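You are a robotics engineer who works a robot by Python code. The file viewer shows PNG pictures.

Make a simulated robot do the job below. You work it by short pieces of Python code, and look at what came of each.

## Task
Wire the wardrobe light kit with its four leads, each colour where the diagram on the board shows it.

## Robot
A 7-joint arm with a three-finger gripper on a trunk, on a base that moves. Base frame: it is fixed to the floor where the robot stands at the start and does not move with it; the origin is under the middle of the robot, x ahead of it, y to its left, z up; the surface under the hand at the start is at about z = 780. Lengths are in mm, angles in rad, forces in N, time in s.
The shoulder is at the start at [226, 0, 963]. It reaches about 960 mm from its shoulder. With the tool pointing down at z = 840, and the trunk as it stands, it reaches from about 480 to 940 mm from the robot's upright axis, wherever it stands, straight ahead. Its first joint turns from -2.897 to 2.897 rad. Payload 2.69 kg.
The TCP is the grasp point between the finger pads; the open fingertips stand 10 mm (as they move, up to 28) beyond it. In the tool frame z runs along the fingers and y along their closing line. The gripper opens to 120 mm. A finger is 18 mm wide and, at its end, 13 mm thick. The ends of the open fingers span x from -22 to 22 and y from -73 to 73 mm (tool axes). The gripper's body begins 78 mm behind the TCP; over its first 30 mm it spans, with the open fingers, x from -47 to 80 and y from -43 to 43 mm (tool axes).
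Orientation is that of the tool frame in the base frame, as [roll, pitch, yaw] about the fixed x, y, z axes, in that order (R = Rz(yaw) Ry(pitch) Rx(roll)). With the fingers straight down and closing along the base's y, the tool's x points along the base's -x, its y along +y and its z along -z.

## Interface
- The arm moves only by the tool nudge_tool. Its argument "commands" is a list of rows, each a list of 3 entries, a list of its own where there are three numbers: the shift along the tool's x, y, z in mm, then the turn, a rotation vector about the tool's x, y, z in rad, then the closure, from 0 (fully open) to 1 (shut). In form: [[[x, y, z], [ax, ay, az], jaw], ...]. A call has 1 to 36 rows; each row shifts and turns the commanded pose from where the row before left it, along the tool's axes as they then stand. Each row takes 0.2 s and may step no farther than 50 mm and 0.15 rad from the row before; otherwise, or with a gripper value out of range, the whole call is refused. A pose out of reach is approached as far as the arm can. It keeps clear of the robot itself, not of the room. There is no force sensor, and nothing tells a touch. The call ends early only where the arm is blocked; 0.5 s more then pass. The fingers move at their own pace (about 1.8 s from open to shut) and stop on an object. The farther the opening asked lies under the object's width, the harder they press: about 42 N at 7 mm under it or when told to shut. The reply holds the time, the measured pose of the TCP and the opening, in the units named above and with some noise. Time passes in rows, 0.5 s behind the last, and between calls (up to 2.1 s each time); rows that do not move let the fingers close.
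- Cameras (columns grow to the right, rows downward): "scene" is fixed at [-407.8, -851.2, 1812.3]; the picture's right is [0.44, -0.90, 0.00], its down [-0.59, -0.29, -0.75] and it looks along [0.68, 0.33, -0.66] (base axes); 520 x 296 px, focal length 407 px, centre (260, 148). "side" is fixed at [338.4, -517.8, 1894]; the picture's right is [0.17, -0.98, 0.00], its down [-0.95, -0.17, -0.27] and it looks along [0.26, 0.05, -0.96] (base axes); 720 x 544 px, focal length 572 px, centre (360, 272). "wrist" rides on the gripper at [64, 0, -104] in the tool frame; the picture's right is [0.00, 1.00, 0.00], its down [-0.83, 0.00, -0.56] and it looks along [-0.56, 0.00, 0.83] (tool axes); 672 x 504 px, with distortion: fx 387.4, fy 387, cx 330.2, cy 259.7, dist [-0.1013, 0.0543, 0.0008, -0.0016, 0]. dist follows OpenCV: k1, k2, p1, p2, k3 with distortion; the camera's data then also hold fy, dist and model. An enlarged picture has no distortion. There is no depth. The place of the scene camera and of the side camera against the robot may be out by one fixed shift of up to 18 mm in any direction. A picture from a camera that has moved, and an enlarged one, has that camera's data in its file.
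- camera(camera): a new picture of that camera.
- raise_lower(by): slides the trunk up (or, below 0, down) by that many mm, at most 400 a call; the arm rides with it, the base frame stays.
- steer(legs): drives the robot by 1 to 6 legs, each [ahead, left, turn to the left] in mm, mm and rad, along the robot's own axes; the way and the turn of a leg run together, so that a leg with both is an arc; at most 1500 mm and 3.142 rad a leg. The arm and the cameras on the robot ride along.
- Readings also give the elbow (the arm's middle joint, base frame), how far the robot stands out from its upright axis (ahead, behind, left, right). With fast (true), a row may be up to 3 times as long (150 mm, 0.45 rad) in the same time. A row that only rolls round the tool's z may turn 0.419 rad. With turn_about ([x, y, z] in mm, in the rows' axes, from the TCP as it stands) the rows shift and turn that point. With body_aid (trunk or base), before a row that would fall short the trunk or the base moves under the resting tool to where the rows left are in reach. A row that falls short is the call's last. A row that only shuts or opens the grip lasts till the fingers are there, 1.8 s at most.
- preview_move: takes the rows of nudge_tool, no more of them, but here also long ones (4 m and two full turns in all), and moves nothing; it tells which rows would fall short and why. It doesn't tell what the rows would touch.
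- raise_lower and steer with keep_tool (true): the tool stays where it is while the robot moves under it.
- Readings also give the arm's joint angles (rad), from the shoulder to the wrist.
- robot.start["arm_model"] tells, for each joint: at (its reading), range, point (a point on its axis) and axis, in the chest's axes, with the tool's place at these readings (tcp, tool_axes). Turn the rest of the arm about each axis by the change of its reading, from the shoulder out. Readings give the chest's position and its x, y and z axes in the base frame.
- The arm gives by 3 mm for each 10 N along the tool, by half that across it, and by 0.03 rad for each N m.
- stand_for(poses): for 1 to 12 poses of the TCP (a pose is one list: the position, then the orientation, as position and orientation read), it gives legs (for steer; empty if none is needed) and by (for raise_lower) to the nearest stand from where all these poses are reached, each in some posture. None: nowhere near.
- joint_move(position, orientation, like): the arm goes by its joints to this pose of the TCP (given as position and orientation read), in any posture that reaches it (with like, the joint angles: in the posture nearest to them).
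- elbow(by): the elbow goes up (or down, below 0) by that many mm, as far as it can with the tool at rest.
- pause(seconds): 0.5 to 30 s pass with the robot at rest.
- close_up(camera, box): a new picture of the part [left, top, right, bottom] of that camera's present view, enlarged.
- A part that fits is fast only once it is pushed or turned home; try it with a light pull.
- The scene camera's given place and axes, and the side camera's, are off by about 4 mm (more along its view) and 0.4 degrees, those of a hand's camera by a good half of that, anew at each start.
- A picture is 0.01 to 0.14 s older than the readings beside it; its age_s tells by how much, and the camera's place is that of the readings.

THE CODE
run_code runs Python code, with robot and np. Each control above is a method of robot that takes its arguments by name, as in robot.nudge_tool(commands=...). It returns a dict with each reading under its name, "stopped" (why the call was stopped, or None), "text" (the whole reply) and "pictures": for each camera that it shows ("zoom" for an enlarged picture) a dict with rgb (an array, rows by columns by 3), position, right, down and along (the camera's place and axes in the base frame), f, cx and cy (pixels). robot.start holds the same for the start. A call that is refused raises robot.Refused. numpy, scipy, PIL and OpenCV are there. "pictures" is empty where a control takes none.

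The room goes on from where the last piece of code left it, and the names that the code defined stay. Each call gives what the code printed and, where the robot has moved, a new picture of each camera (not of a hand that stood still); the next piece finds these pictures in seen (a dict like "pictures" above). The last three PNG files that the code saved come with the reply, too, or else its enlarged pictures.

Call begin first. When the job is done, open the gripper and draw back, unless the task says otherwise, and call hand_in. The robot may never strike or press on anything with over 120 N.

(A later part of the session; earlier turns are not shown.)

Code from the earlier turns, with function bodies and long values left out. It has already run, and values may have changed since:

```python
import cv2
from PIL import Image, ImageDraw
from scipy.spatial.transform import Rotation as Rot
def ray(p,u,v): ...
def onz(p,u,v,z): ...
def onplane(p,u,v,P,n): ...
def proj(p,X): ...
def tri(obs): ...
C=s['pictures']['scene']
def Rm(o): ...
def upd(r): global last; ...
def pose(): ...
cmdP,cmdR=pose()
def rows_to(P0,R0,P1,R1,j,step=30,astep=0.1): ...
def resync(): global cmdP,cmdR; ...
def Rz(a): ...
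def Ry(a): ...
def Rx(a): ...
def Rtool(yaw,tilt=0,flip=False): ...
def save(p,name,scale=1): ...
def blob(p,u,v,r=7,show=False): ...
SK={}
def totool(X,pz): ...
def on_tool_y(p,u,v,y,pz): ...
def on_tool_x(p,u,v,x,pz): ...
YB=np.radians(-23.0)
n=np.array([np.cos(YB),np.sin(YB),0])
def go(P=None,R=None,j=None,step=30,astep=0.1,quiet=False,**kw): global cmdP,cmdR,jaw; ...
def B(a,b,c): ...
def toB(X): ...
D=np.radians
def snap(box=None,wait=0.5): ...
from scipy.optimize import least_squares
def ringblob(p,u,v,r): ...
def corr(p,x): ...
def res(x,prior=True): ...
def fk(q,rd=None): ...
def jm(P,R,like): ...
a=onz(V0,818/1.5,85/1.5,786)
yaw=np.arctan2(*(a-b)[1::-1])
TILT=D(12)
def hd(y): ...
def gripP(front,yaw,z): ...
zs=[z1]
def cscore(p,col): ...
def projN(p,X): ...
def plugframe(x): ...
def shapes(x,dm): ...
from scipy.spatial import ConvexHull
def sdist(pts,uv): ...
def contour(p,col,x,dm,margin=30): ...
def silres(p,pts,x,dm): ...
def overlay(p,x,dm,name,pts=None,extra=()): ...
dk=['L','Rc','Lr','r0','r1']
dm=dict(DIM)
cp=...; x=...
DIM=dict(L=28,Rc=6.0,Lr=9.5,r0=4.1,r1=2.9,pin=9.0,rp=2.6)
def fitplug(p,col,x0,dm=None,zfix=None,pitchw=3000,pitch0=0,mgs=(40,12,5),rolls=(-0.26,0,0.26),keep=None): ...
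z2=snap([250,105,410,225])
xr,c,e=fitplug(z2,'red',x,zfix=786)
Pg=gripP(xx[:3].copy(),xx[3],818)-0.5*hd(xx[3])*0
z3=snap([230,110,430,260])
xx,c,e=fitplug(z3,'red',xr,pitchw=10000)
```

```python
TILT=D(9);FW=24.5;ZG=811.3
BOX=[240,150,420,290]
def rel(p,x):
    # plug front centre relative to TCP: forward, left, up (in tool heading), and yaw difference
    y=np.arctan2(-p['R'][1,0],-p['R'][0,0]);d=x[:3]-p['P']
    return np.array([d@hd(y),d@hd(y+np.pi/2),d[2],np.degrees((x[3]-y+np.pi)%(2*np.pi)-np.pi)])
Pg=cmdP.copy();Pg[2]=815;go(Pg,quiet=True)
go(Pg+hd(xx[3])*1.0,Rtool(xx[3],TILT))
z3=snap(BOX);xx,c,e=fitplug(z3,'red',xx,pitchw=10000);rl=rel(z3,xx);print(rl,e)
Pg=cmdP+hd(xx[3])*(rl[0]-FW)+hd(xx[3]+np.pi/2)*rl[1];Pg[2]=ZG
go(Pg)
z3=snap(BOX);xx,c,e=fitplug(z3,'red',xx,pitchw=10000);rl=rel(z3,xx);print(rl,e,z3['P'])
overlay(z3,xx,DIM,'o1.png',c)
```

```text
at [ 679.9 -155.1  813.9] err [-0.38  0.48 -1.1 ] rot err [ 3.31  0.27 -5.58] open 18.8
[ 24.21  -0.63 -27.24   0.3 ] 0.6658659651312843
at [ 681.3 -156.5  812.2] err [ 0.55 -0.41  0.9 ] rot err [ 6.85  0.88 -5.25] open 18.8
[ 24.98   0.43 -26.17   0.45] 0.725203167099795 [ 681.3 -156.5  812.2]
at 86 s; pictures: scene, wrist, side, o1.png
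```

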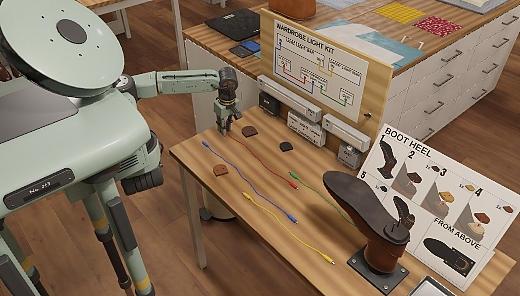

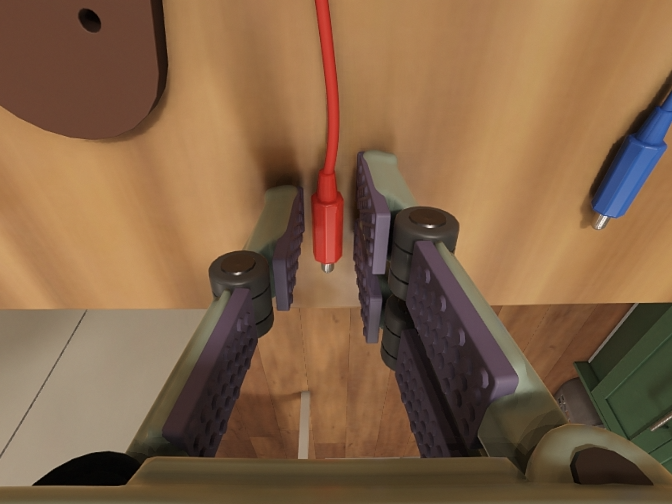

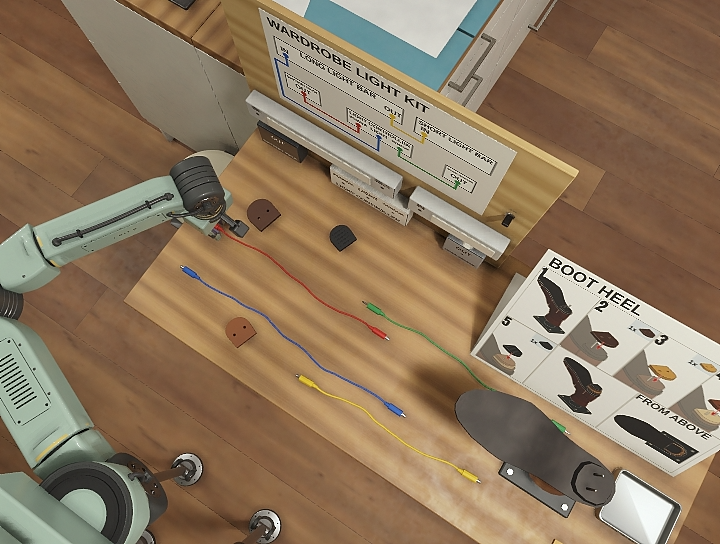

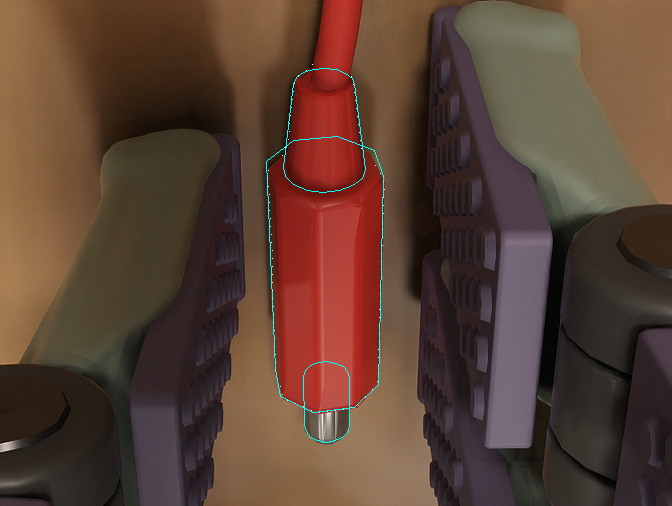

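```python
Pg[2]=810.2;go(Pg);print(upd(robot.pause(seconds=0.5))['position'])
go(j=0.95);
z3=snap(BOX);xx,c,e=fitplug(z3,'red',xx,pitchw=300);rl=rel(z3,xx);print(rl,np.degrees(xx[4:]),e,z3['P'],z3['opening'])
overlay(z3,xx,DIM,'o0.png',c)
go(Pg+[0,0,40],step=15)
z3=snap(BOX);xx[2]+=40;xx,c,e=fitplug(z3,'red',xx,pitchw=300);rl=rel(z3,xx);print(rl,np.degrees(xx[4:]),e,z3['P'],z3['opening'])
overlay(z3,xx,DIM,'o1.png',c)
sc=seen['scene'];uv=proj(sc,xx[:3]);zz=robot.close_up(camera='scene',box=[int(uv[0]-40),int(uv[1]-25),int(uv[0]+40),int(uv[1]+25)])['pictures']['zoom'];save(zz,'o2.png',1.5)
```

```text
at [ 681.2 -156.5  812.1] err [ 0.45 -0.41  1.9 ] rot err [ 4.62  0.77 -5.42] open 18.8
[681.3, -156.5, 812.1]
at [ 679.8 -157.6  810.5] err [-0.95 -1.51  0.3 ] rot err [ 7.12  3.99 -5.78] open 12.0
[ 27.91   0.57 -25.58   0.08] [ 4.26 -6.44] 1.2316492918532511 [ 679.9 -157.7  810.4] 12.0
at [ 680.6 -156.9  849.9] err [-0.15 -0.81 -0.3 ] rot err [ 4.49  2.98 -6.1 ] open 12.0
[ 29.7    0.22 -28.11   0.09] [ 6.57 -9.41] 1.2069322633512485 [ 680.5 -157.1  849.8] 12.0
at 90 s; pictures: scene, wrist, side, o0.png, o1.png, o2.png
```

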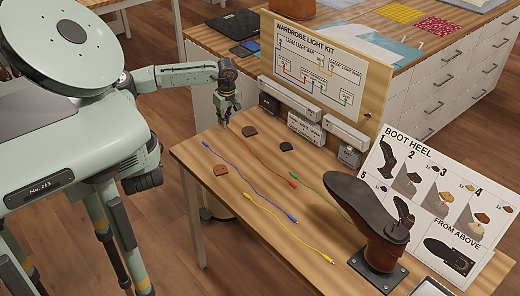

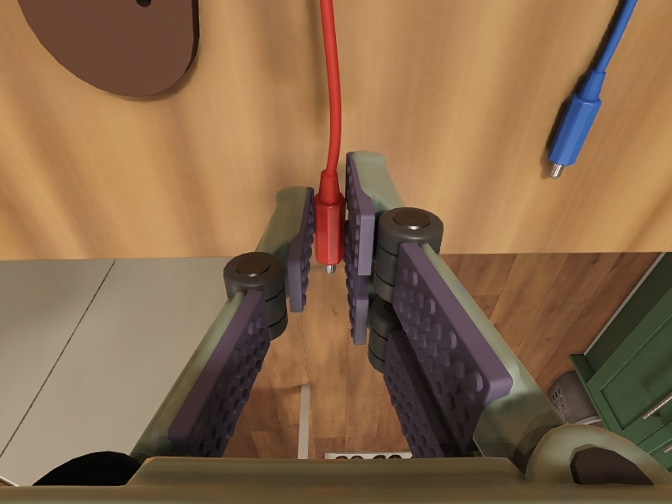

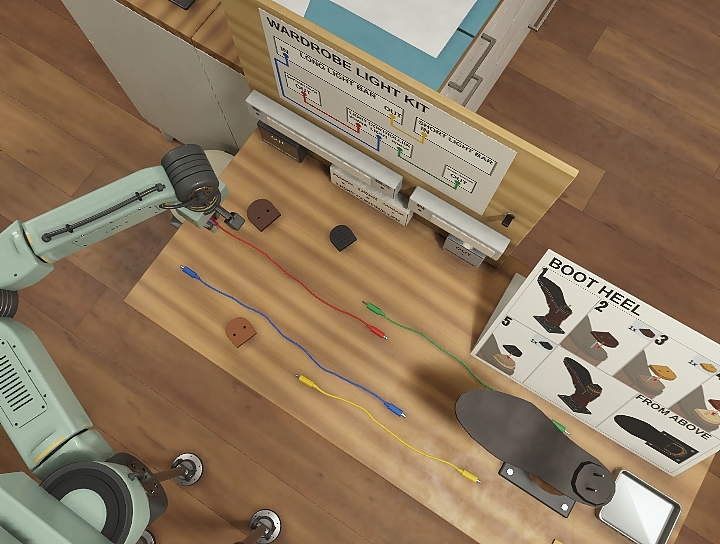

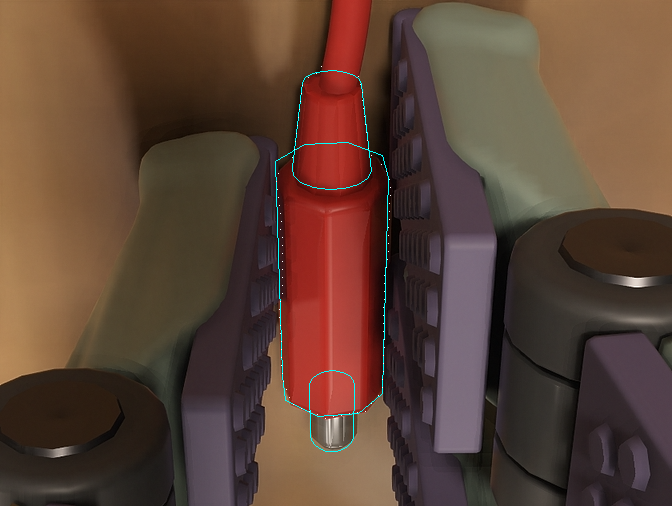

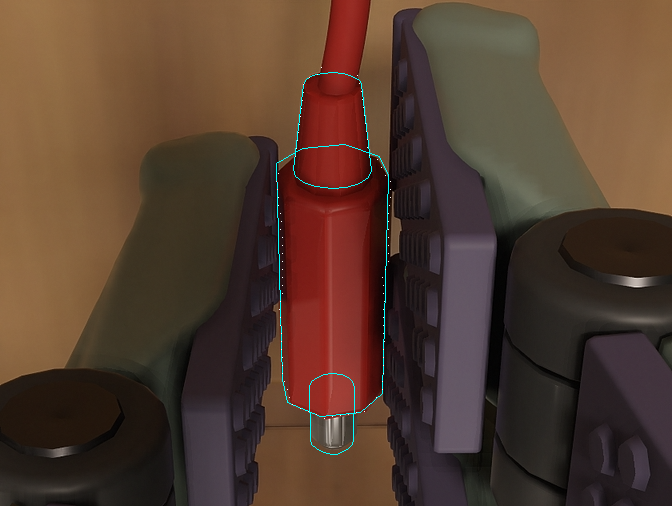

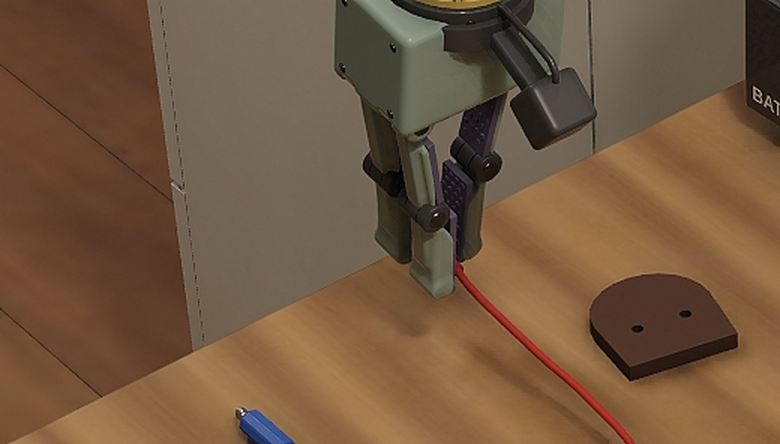

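```python
RI=Rtool(YB,TILT)
def preP(k,g,pin=9,fw=25.5,up=25.0):
    b=toB(SK[k]);return B(b[0]-g-pin-fw,b[1],b[2]+up)
go(B(730,120,865),Rtool(YB+D(45),TILT),step=15,astep=0.1)
go(preP('batt',50),RI,step=15)
go(preP('batt',18),RI,step=10)
def scz(X,w=36):
    uv=proj(C,X);h=w*296/520
    return robot.close_up(camera='scene',box=[int(uv[0]-w),int(uv[1]-h),int(uv[0]+w),int(uv[1]+h)])['pictures']['zoom']
z4=snap([240,185,420,325]);zc=scz(SK['batt']-n*15,42)
save(z4,'o0.png');save(zc,'o1.png',2)
```

```text
at [ 718.3 -176.3  864.5] err [-0.56 -1.53 -0.5 ] rot err [3.63 0.48 0.18] open 12.0
at [ 783.2 -217.6  854.9] err [-0.56 -0.76 -2.41] rot err [ 6.54 -3.78 -0.98] open 12.0
at [ 812.5 -230.2  855.9] err [-0.72 -0.86 -1.41] rot err [ 3.44  4.06 -0.92] open 12.0
at 96 s; pictures: scene, wrist, side, o0.png, o1.png
```

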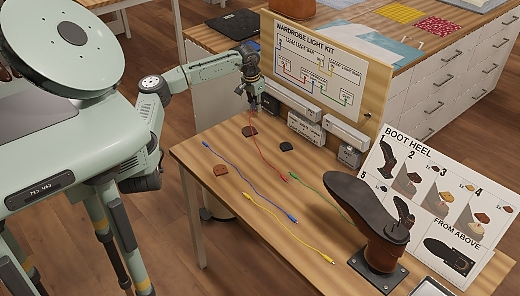

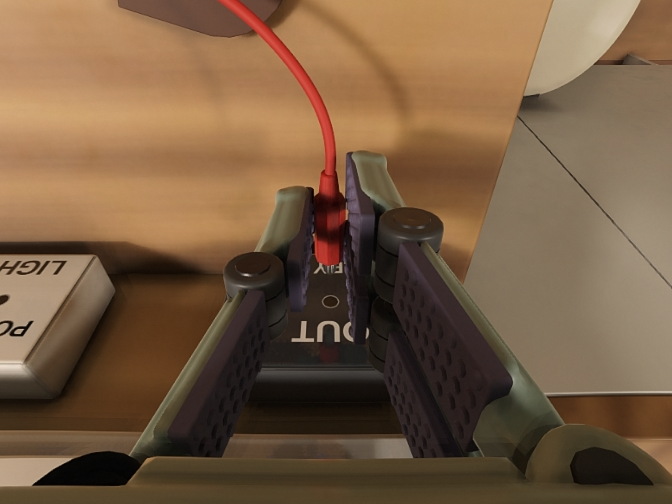

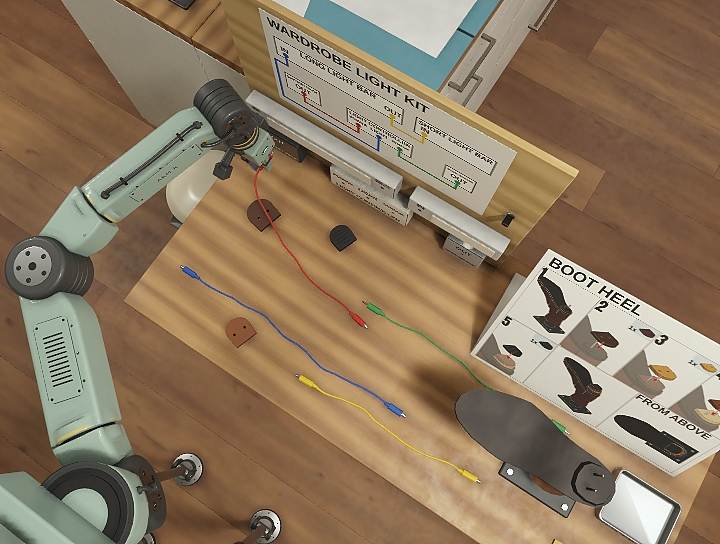

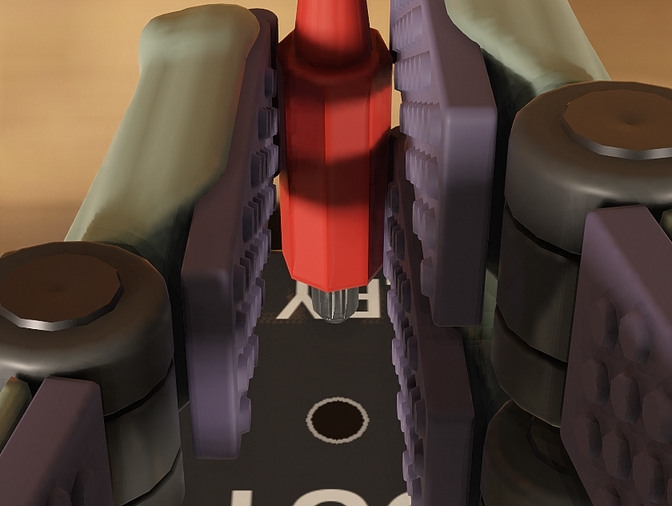

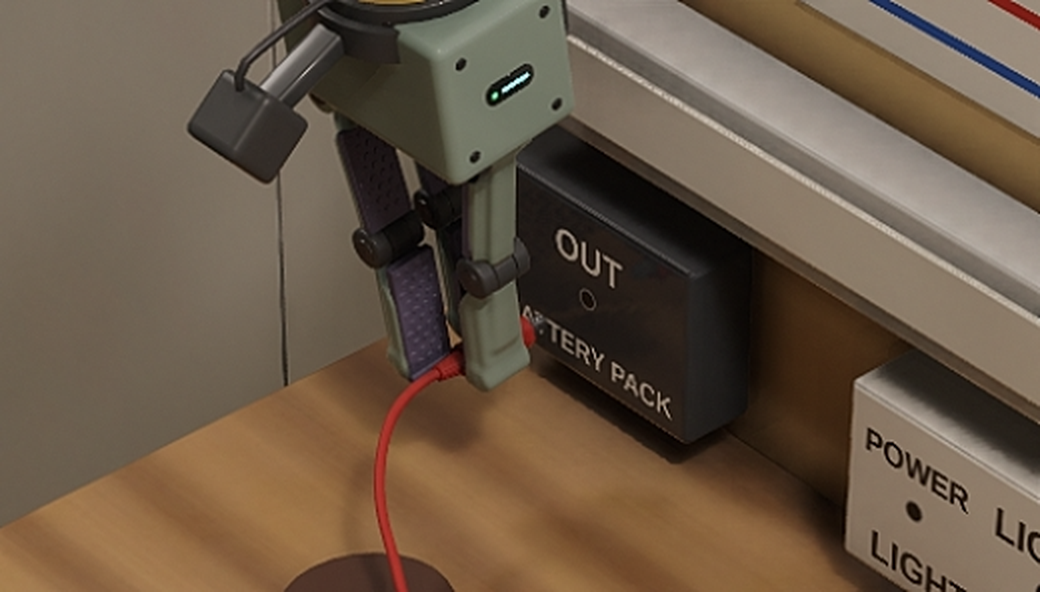

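```python
def bright_keep(p,thr=28):
    g=cv2.erode(cv2.GaussianBlur(np.array(p['rgb'],np.float32).max(2),(0,0),1),np.ones((7,7),np.uint8))
    H,Wd=g.shape
    return lambda c:g[np.clip(c[:,1].astype(int),0,H-1),np.clip(c[:,0].astype(int),0,Wd-1)]>thr
def handguess(p,fw=25.5,up=-25.0,tilt=None):
    y=np.arctan2(-p['R'][1,0],-p['R'][0,0])
    return np.array([*(p['P']+hd(y)*fw+[0,0,up]),y,0,0])
z5=snap(BOX)
for pw in (10000,300):
    xx,c,e=fitplug(z5,'red',handguess(z5),pitchw=pw,keep=bright_keep(z5),mgs=(25,10,4));print(rel(z5,xx),np.degrees(xx[4:]),e,len(c))
xx,c,e=fitplug(z5,'red',handguess(z5),pitchw=10000,keep=bright_keep(z5),mgs=(25,10,4))
overlay(z5,xx,DIM,'o0.png',c)
def tipof(x,dm): O_,R=plugframe(x);return O_+R[:,0]*dm['pin']
tip=tipof(xx,DIM)
o,d=ray(z4,337.5,420)
for nf in (889,891,893,895):
    H=onplane(z4,337.5,420,B(nf,0,0),n);print(nf,toB(H),toB(H-tip),'scene diff',(projN(zc,H)-projN(zc,tip))[0]*2)
def upz(p,k):
    q=dict(p);q['rgb']=np.array(Image.fromarray(np.array(p['rgb'],np.uint8)).resize((p['rgb'].shape[1]*k,p['rgb'].shape[0]*k),Image.BICUBIC));q['f']=p['f']*k;q['cx']=p['cx']*k;q['cy']=p['cy']*k;return q
def crop(p,l,t_,r,b):
    q=dict(p);q['rgb']=p['rgb'][t_:b,l:r];q['cx']=p['cx']-l;q['cy']=p['cy']-t_;return q
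q=upz(crop(zc,190,120,330,210),6);q['rgb']=(255*(q['rgb']/255.)**0.6).astype(np.uint8)
H=onplane(z4,337.5,420,B(892,0,0),n)
print(projN(q,H),zc['f'])
save(q,'o1.png')
```

```text
[ 25.38  -0.04 -26.48   0.02] [ 0.01 -7.95] 1.4045431768901702 230
[ 27.6    0.09 -28.02   0.28] [ 6.94 -2.69] 1.1424126979838483 235
889 [889.   106.22 831.36] [16.76  0.73  1.94] scene diff [ 35.86 -24.38]
891 [891.   106.22 829.6 ] [18.76  0.73  0.18] scene diff [ 40.23 -22.34]
893 [893.   106.23 827.84] [20.76  0.74 -1.58] scene diff [ 44.59 -20.3 ]
895 [895.   106.24 826.08] [22.76  0.75 -3.34] scene diff [ 48.94 -18.27]
[[561.11 148.55]] 2507.5
at 97 s; pictures: scene, wrist, side, o0.png, o1.png
```

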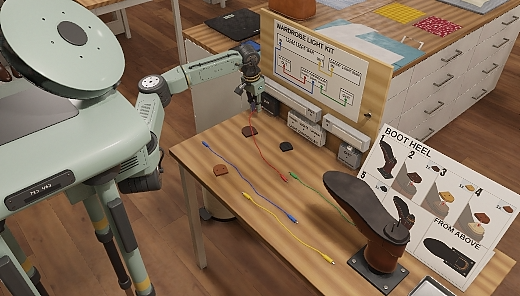

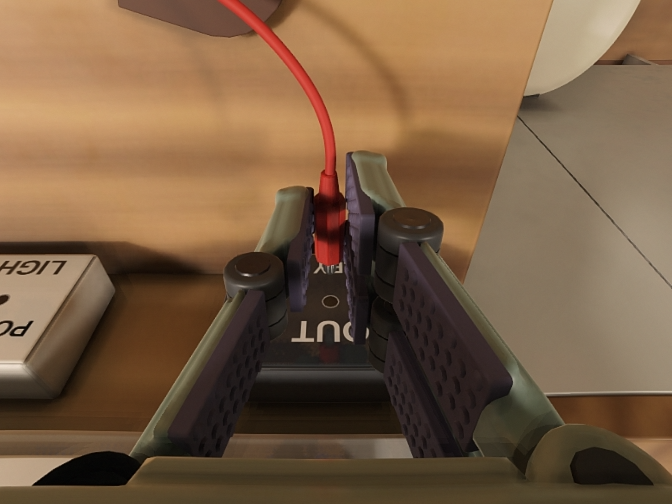

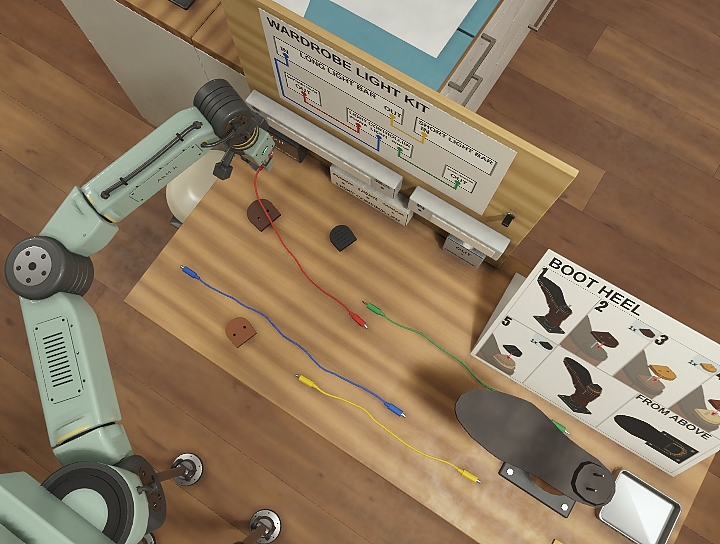

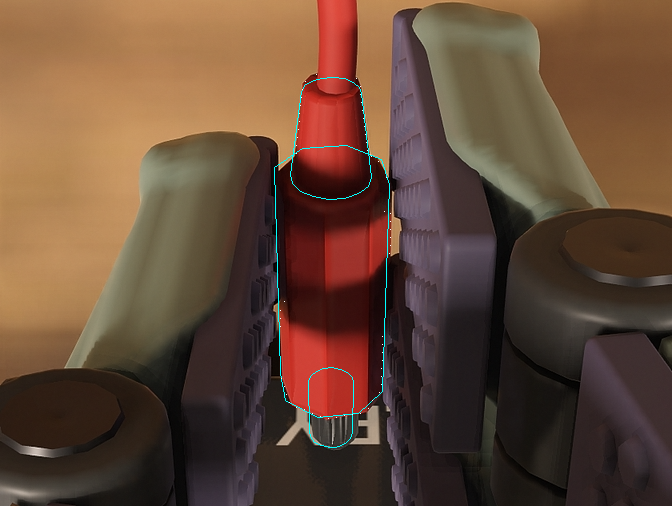

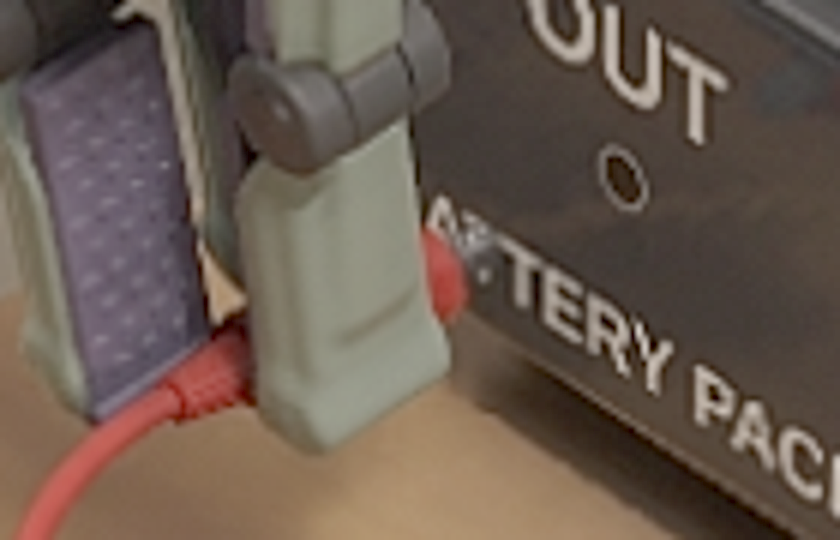

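```python
def scene_overlay(q,x,dm,H,huv,name):
    sh=np.array(huv)-projN(q,H)[0];q2=dict(q);q2['cx']=q['cx']+sh[0];q2['cy']=q['cy']+sh[1]
    overlay(q2,x,dm,name,extra=[H]);return q2
for i,nf in enumerate((889,891)):
    H=onplane(z4,337.5,420,B(nf,0,0),n);scene_overlay(q,xx,DIM,H,(624.5,178.5),f'o{i}.png')
```

```text
at 97 s; pictures: o0.png, o1.png
```

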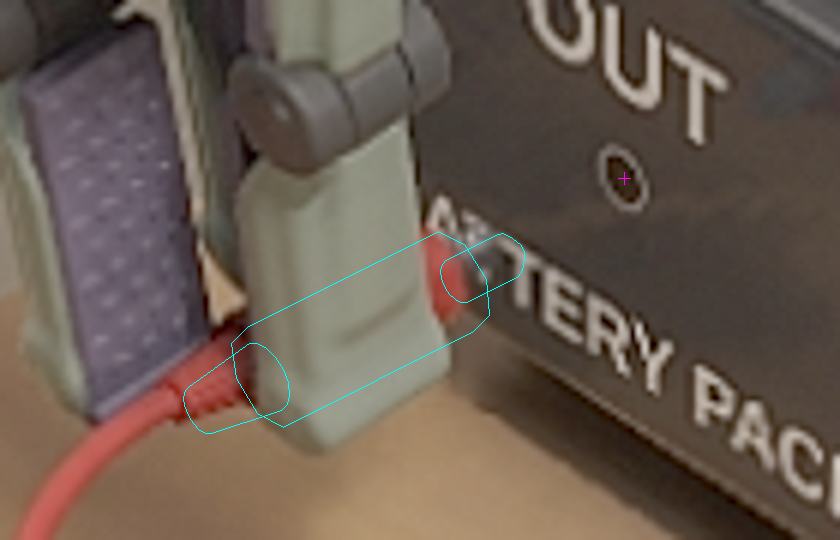

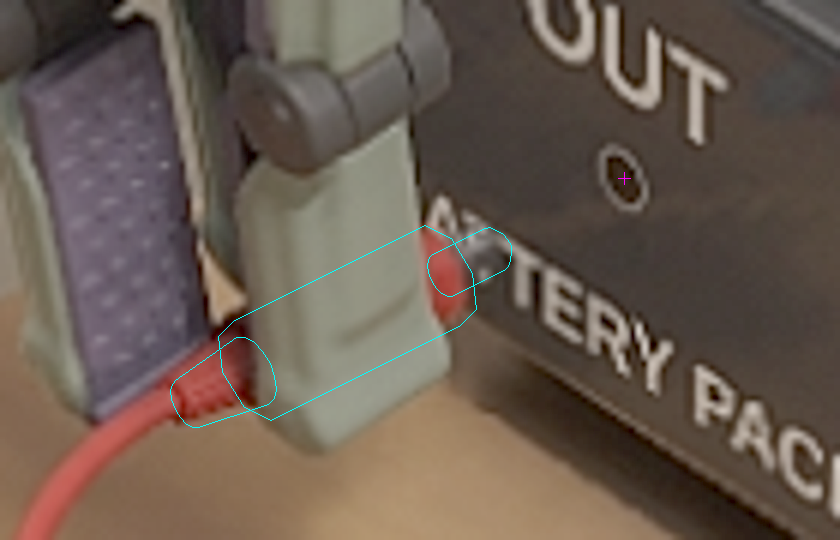

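```python
def tocam(p,x):
    O_,R=plugframe(x);Rc=np.array([p['right'],p['down'],p['along']]).T
    return Rc.T@(O_-p['position']),Rc.T@R
def fromcam(p,h):
    Rc=np.array([p['right'],p['down'],p['along']]).T;O_=p['position']+Rc@h[0];R=Rc@h[1]
    e=Rot.from_matrix(R).as_euler('ZYX');return np.array([*O_,e[0],-e[1],e[2]])
HELD=tocam(z5,xx);dm=DIM
IB=[270,215,390,305]
def mv(dn=0,dt=0,dz=0,step=5,**kw): return go(cmdP+B(dn,dt,dz),step=step,quiet=True,**kw)
def look(k,nf,sc=True,gam=0.6):
    global zw,q,xw
    zw=snap(IB);xw=fromcam(zw,HELD);tip=tipof(xw,dm)
    print('TCP',toB(zw['P']),'cmd',toB(cmdP),'tip',toB(tip),'yaw,pitch',np.degrees([xw[3]-YB,xw[4]]),'open',zw['opening'])
    w=dict(zw);w['rgb']=(255*(zw['rgb']/255.)**gam).astype(np.uint8)
    # where the pin's axis meets the face
    ax=plugframe(xw)[1][:,0];A=tip+ax*(nf-tip@n)/(ax@n)
    overlay(w,xw,dm,'o0.png',extra=[A]);print('axis meets face at px',projN(zw,A)[0],'gap',nf-tip@n)
    if sc:
        zc=scz(SK[k]-n*15,42);c0=projN(zc,SK[k]-n*20)[0].astype(int)+[8,3]
        q=upz(crop(zc,c0[0]-70,c0[1]-45,c0[0]+70,c0[1]+45),6);q['rgb']=(255*(q['rgb']/255.)**gam).astype(np.uint8);save(q,'o1.png')
mv(14.5,0.7,-0.6)
look('batt',892)
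```

```text
TCP [853.46 105.67 855.9 ] cmd [852.68 107.34 856.71] tip [888.5  105.43 829.88] yaw,pitch [ 0.05 -0.06] open 12.0
axis meets face at px [329.61 350.88] gap 3.4975755696478927
at 99 s; pictures: scene, wrist, side, o0.png, o1.png
```

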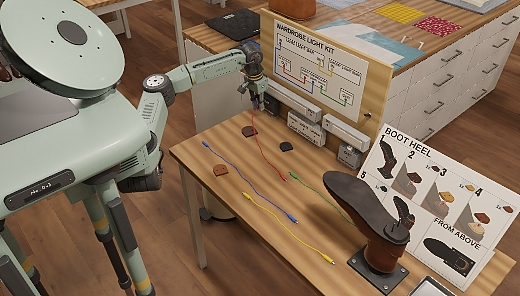

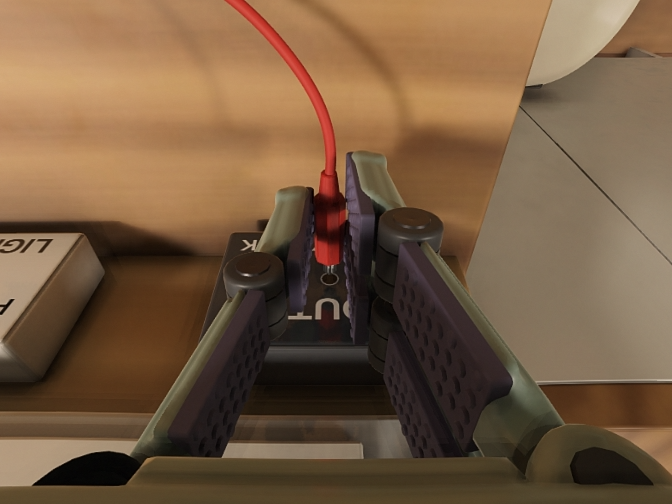

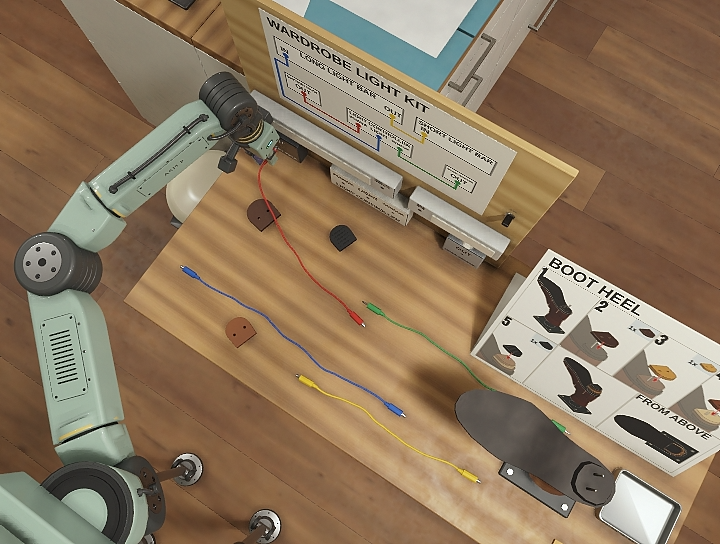

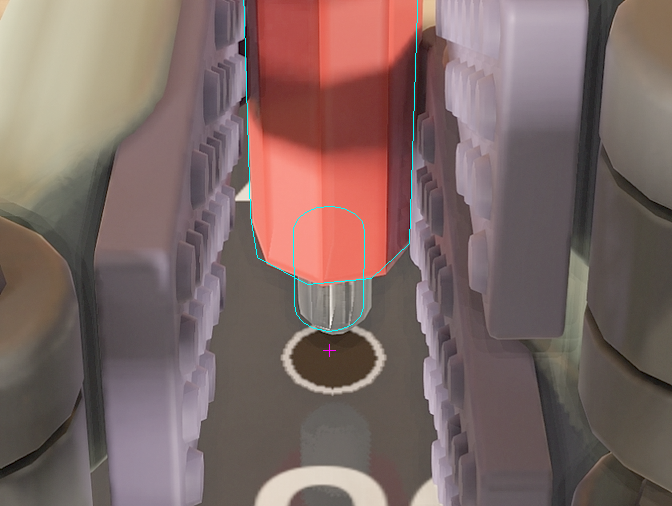

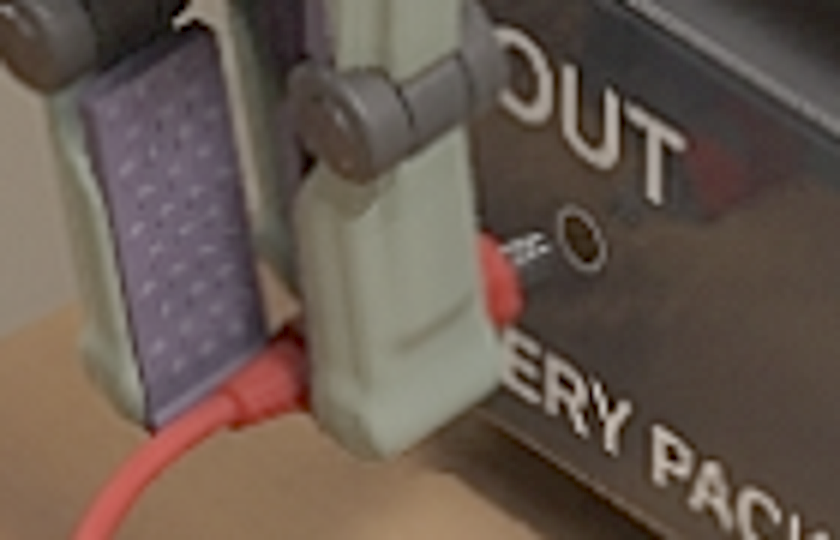

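```python
def check(hw,hs,nfs):
    for i,nf in enumerate(nfs):
        H=onplane(zw,*hw,B(nf,0,0),n);print(nf,'hole',toB(H),'hole-tip',toB(H-tipof(xw,dm)));scene_overlay(q,xw,dm,H,hs,f's{i}.png')
DIM['rp']=2.75
check((334,358.5),(581.5,240),(892,893.5))
```

```text
892 hole [892.   105.78 830.71] hole-tip [3.5  0.36 0.83]
893.5 hole [893.5  105.79 829.23] hole-tip [ 5.    0.36 -0.66]
at 99 s; pictures: s0.png, s1.png
```

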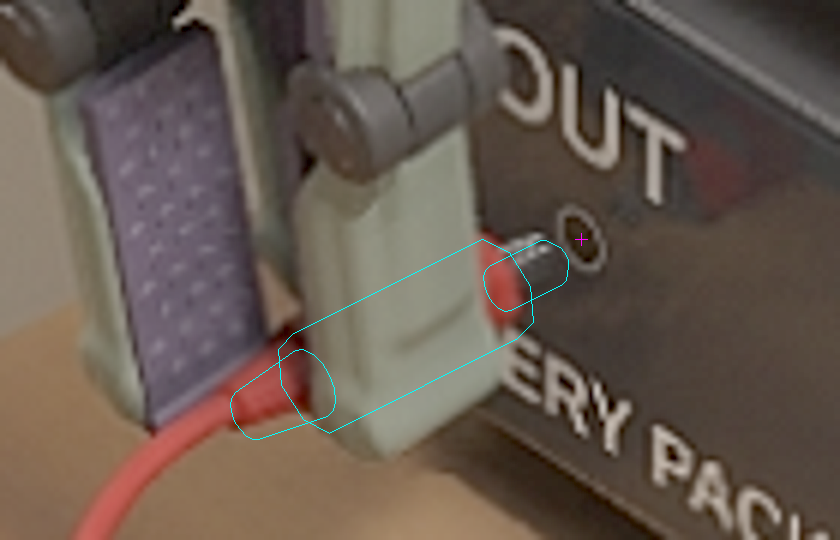

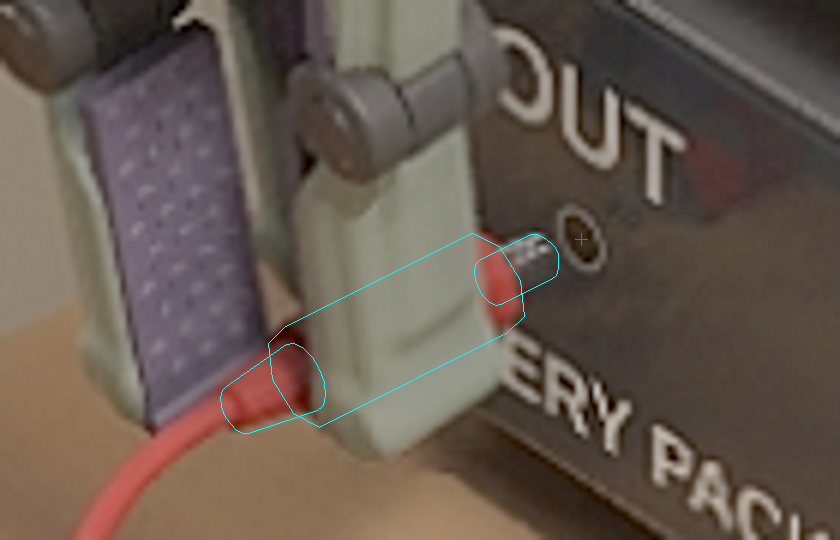

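```python
mv(4,0,-0.6);mv(3,0,0)
look('batt',893.5)
```

```text
TCP [859.25 105.85 855.5 ] cmd [859.68 107.34 856.11] tip [895.   106.39 830.04] yaw,pitch [-0.02 -0.03] open 12.0
axis meets face at px [329.65 304.02] gap -1.5034647701197628
at 101 s; pictures: scene, wrist, side, o0.png, o1.png
```

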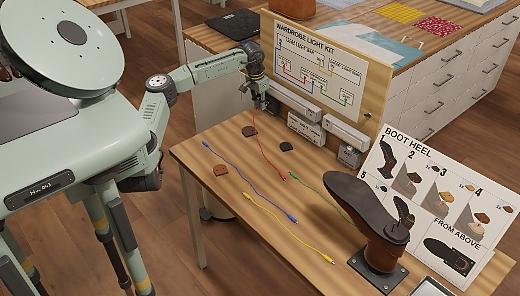

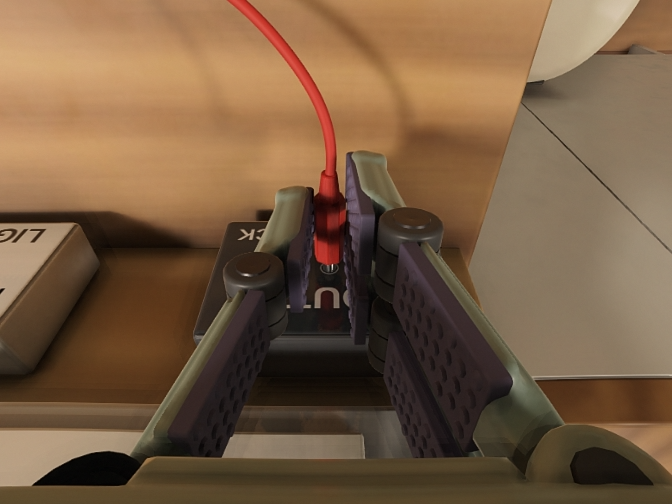

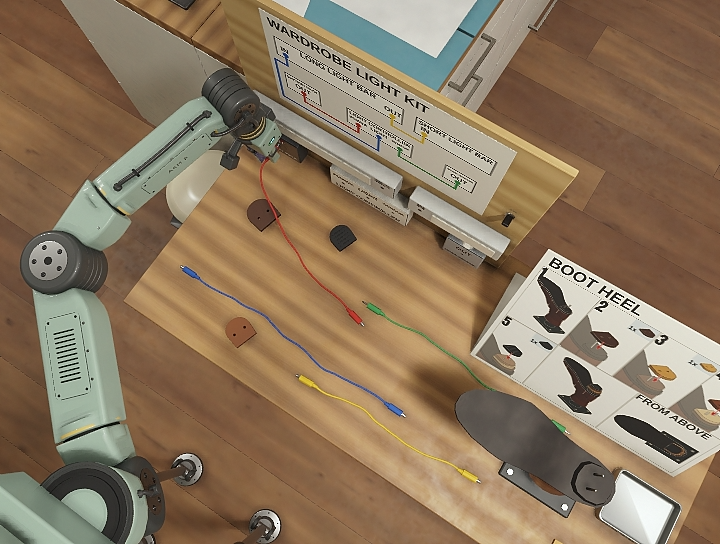

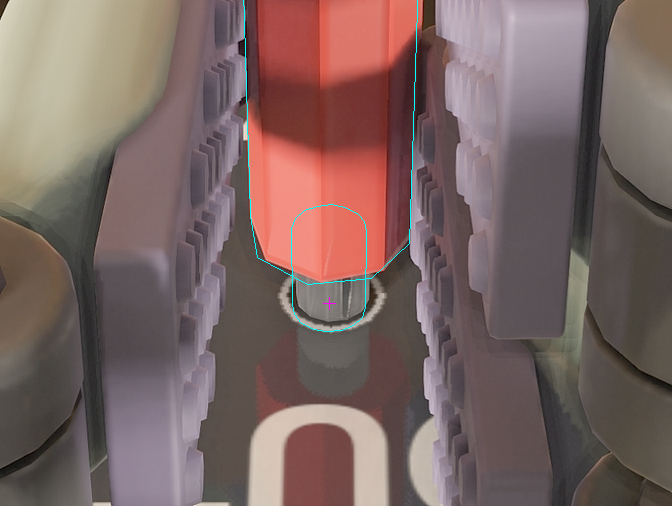

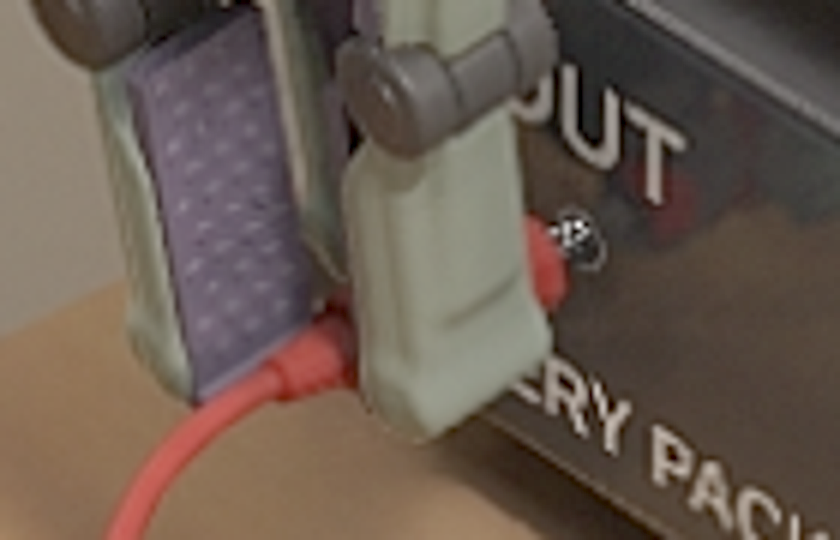

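```python
def push(steps,dz=0):
    for d_ in steps:
        mv(d_,0,dz);r=upd(robot.pause(seconds=0.5));P,R=pose()
        print('cmd',toB(cmdP),'at',toB(P),'lag',toB(cmdP-P),'rot',toB(Rot.from_matrix(R@cmdR.T).as_rotvec()*1000),r['opening'])
push([2,2,2],-0.1)
look('batt',893.5)
```

```text
cmd [861.68 107.34 856.01] at [860.88 106.11 854.3 ] lag [0.8  1.23 1.71] rot [-0.57  7.08 -3.26] 12.0
cmd [863.68 107.34 855.91] at [860.73 106.7  856.2 ] lag [ 2.95  0.64 -0.29] rot [ 0.59 11.08 -0.08] 12.0
cmd [865.68 107.34 855.81] at [863.46 105.14 856.6 ] lag [ 2.22  2.2  -0.79] rot [ 0.59 13.08 -0.08] 12.0
TCP [863.46 105.14 856.6 ] cmd [865.68 107.34 855.81] tip [897.79 106.53 829.87] yaw,pitch [ 0.18 -0.41] open 12.0
axis meets face at px [329.37 277.19] gap -4.290010713480797
at 104 s; pictures: scene, wrist, side, o0.png, o1.png
```

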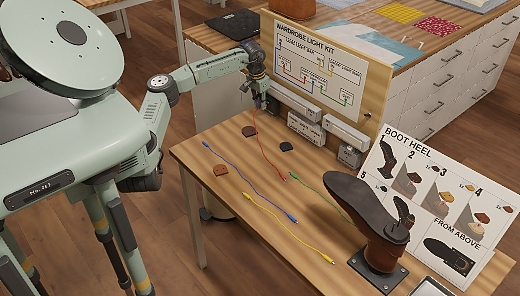

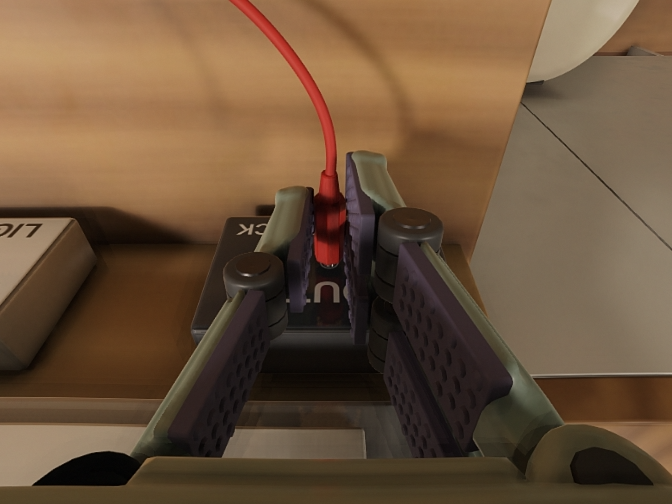

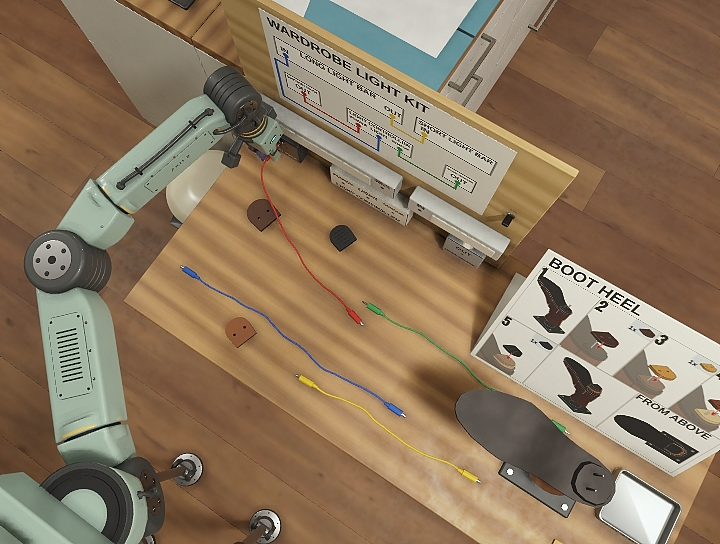

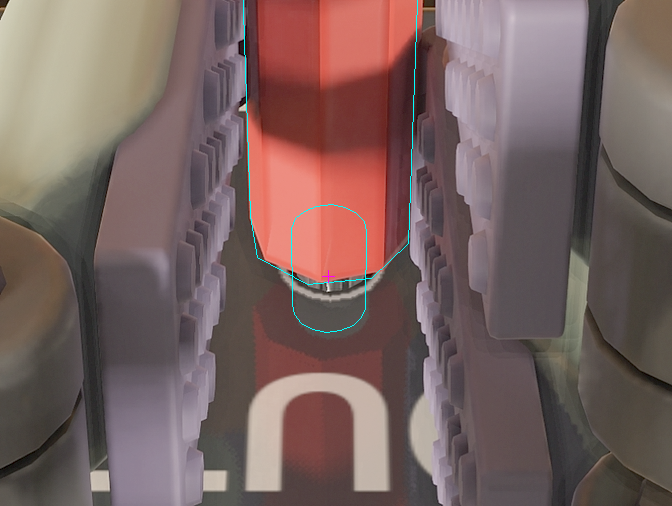

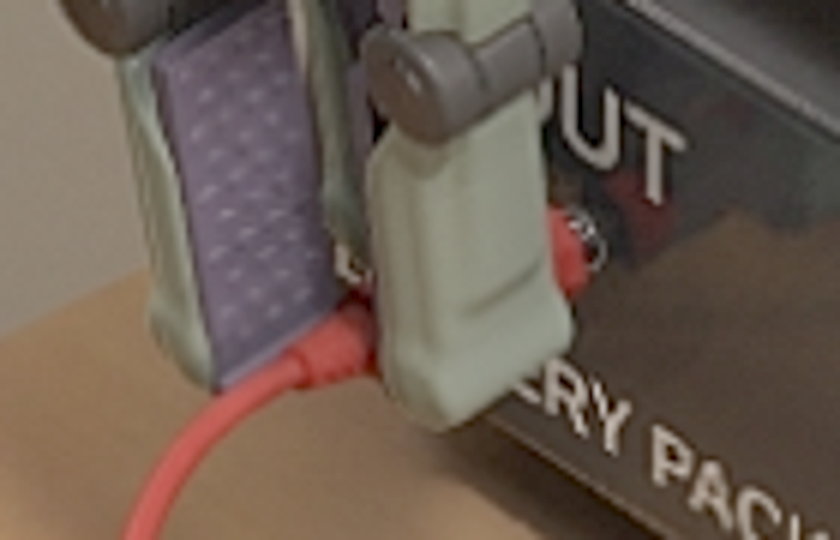

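```python
push([2,2,1.5],-0.2)
look('batt',893.5)
```

```text
cmd [867.68 107.34 855.61] at [865.13 106.83 855.4 ] lag [2.55 0.51 0.21] rot [ 0.59 13.08 -0.08] 12.0
cmd [869.68 107.34 855.41] at [866.52 105.35 854.7 ] lag [3.16 1.99 0.71] rot [-0.41 12.08  0.77] 12.0
cmd [871.18 107.34 855.21] at [866.61 105.39 854.9 ] lag [4.57 1.95 0.31] rot [ 0.59 19.08 -0.08] 12.0
TCP [866.61 105.39 854.9 ] cmd [871.18 107.34 855.21] tip [902.61 104.93 829.43] yaw,pitch [ 0.03 -0.69] open 12.0
axis meets face at px [329.53 228.99] gap -9.10604448313029
at 107 s; pictures: scene, wrist, side, o0.png, o1.png
```

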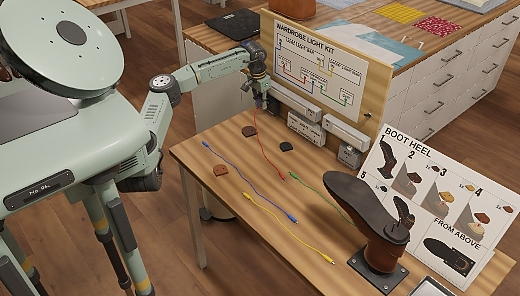

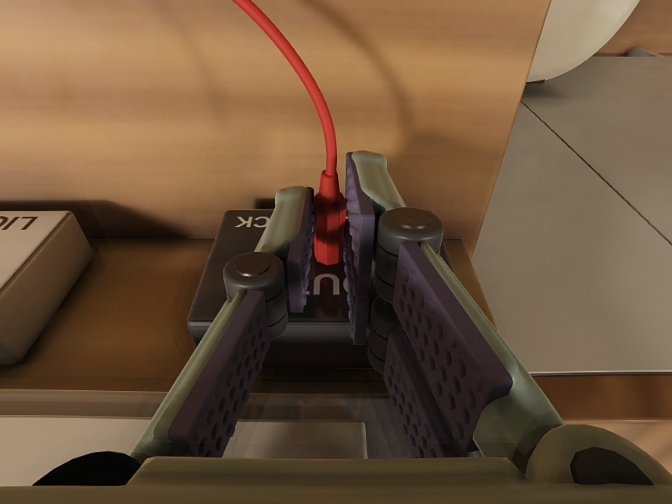

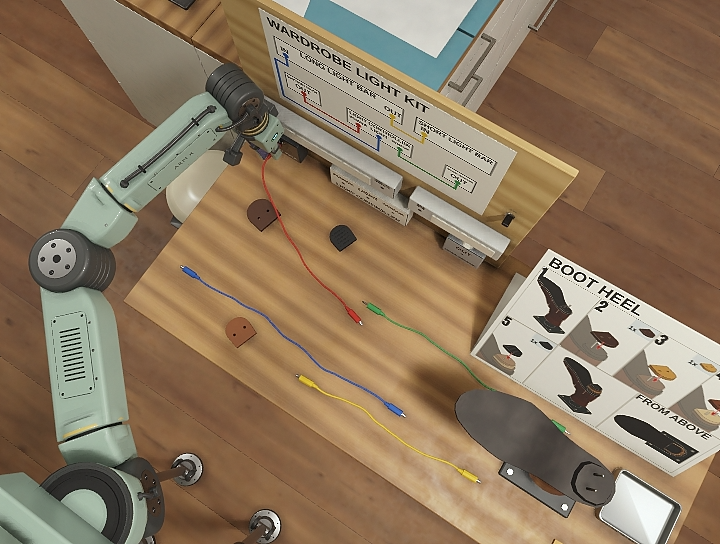

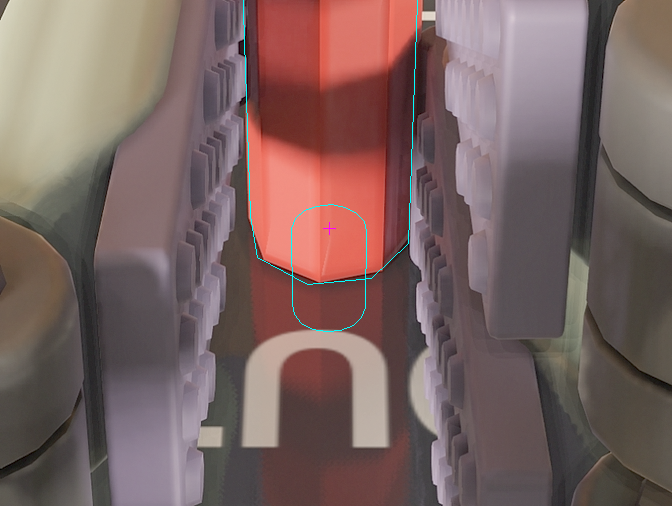

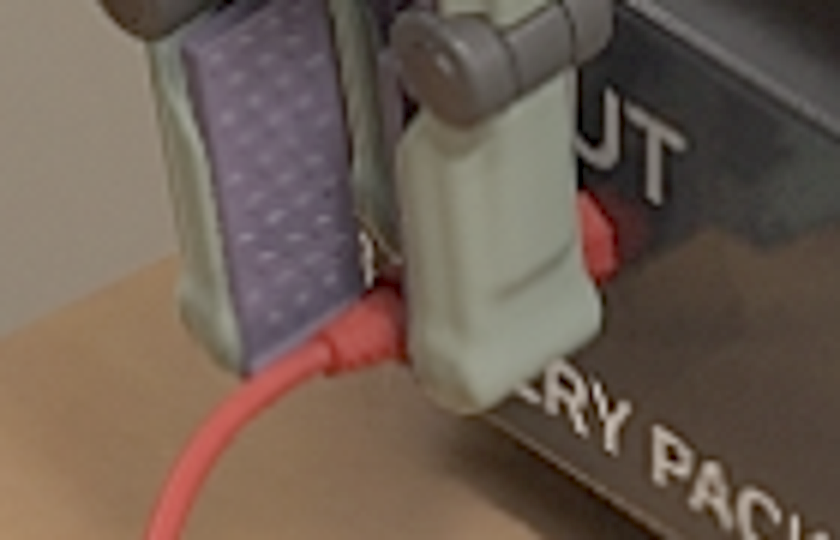

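```python
mv(-3.5,-0.8,0);go(j=0.84,quiet=True);mv(-4.5,0,-1)
za=snap(IB);print(toB(za['P']));save(za,'a.png')
go(j=0.95,quiet=True)
push([2,2,2,1.5],0)
zb=snap(IB);save(zb,'b.png')
```

```text
[864.38 104.77 853.9 ]
cmd [865.18 106.54 854.21] at [864.42 105.44 853.9 ] lag [0.76 1.1  0.31] rot [ 2.57  8.08 -1.77] 11.9
cmd [867.18 106.54 854.21] at [864.73 105.46 854.1 ] lag [2.45 1.08 0.11] rot [-0.57 16.08 -2.25] 11.9
cmd [869.18 106.54 854.21] at [866.15 105.96 853.  ] lag [3.03 0.58 1.21] rot [-1.55 20.08 -2.4 ] 11.9
cmd [870.68 106.54 854.21] at [866.69 105.97 852.8 ] lag [3.99 0.57 1.41] rot [-1.55 20.08 -2.4 ] 11.9
at 114 s; pictures: scene, wrist, side, a.png, b.png
```

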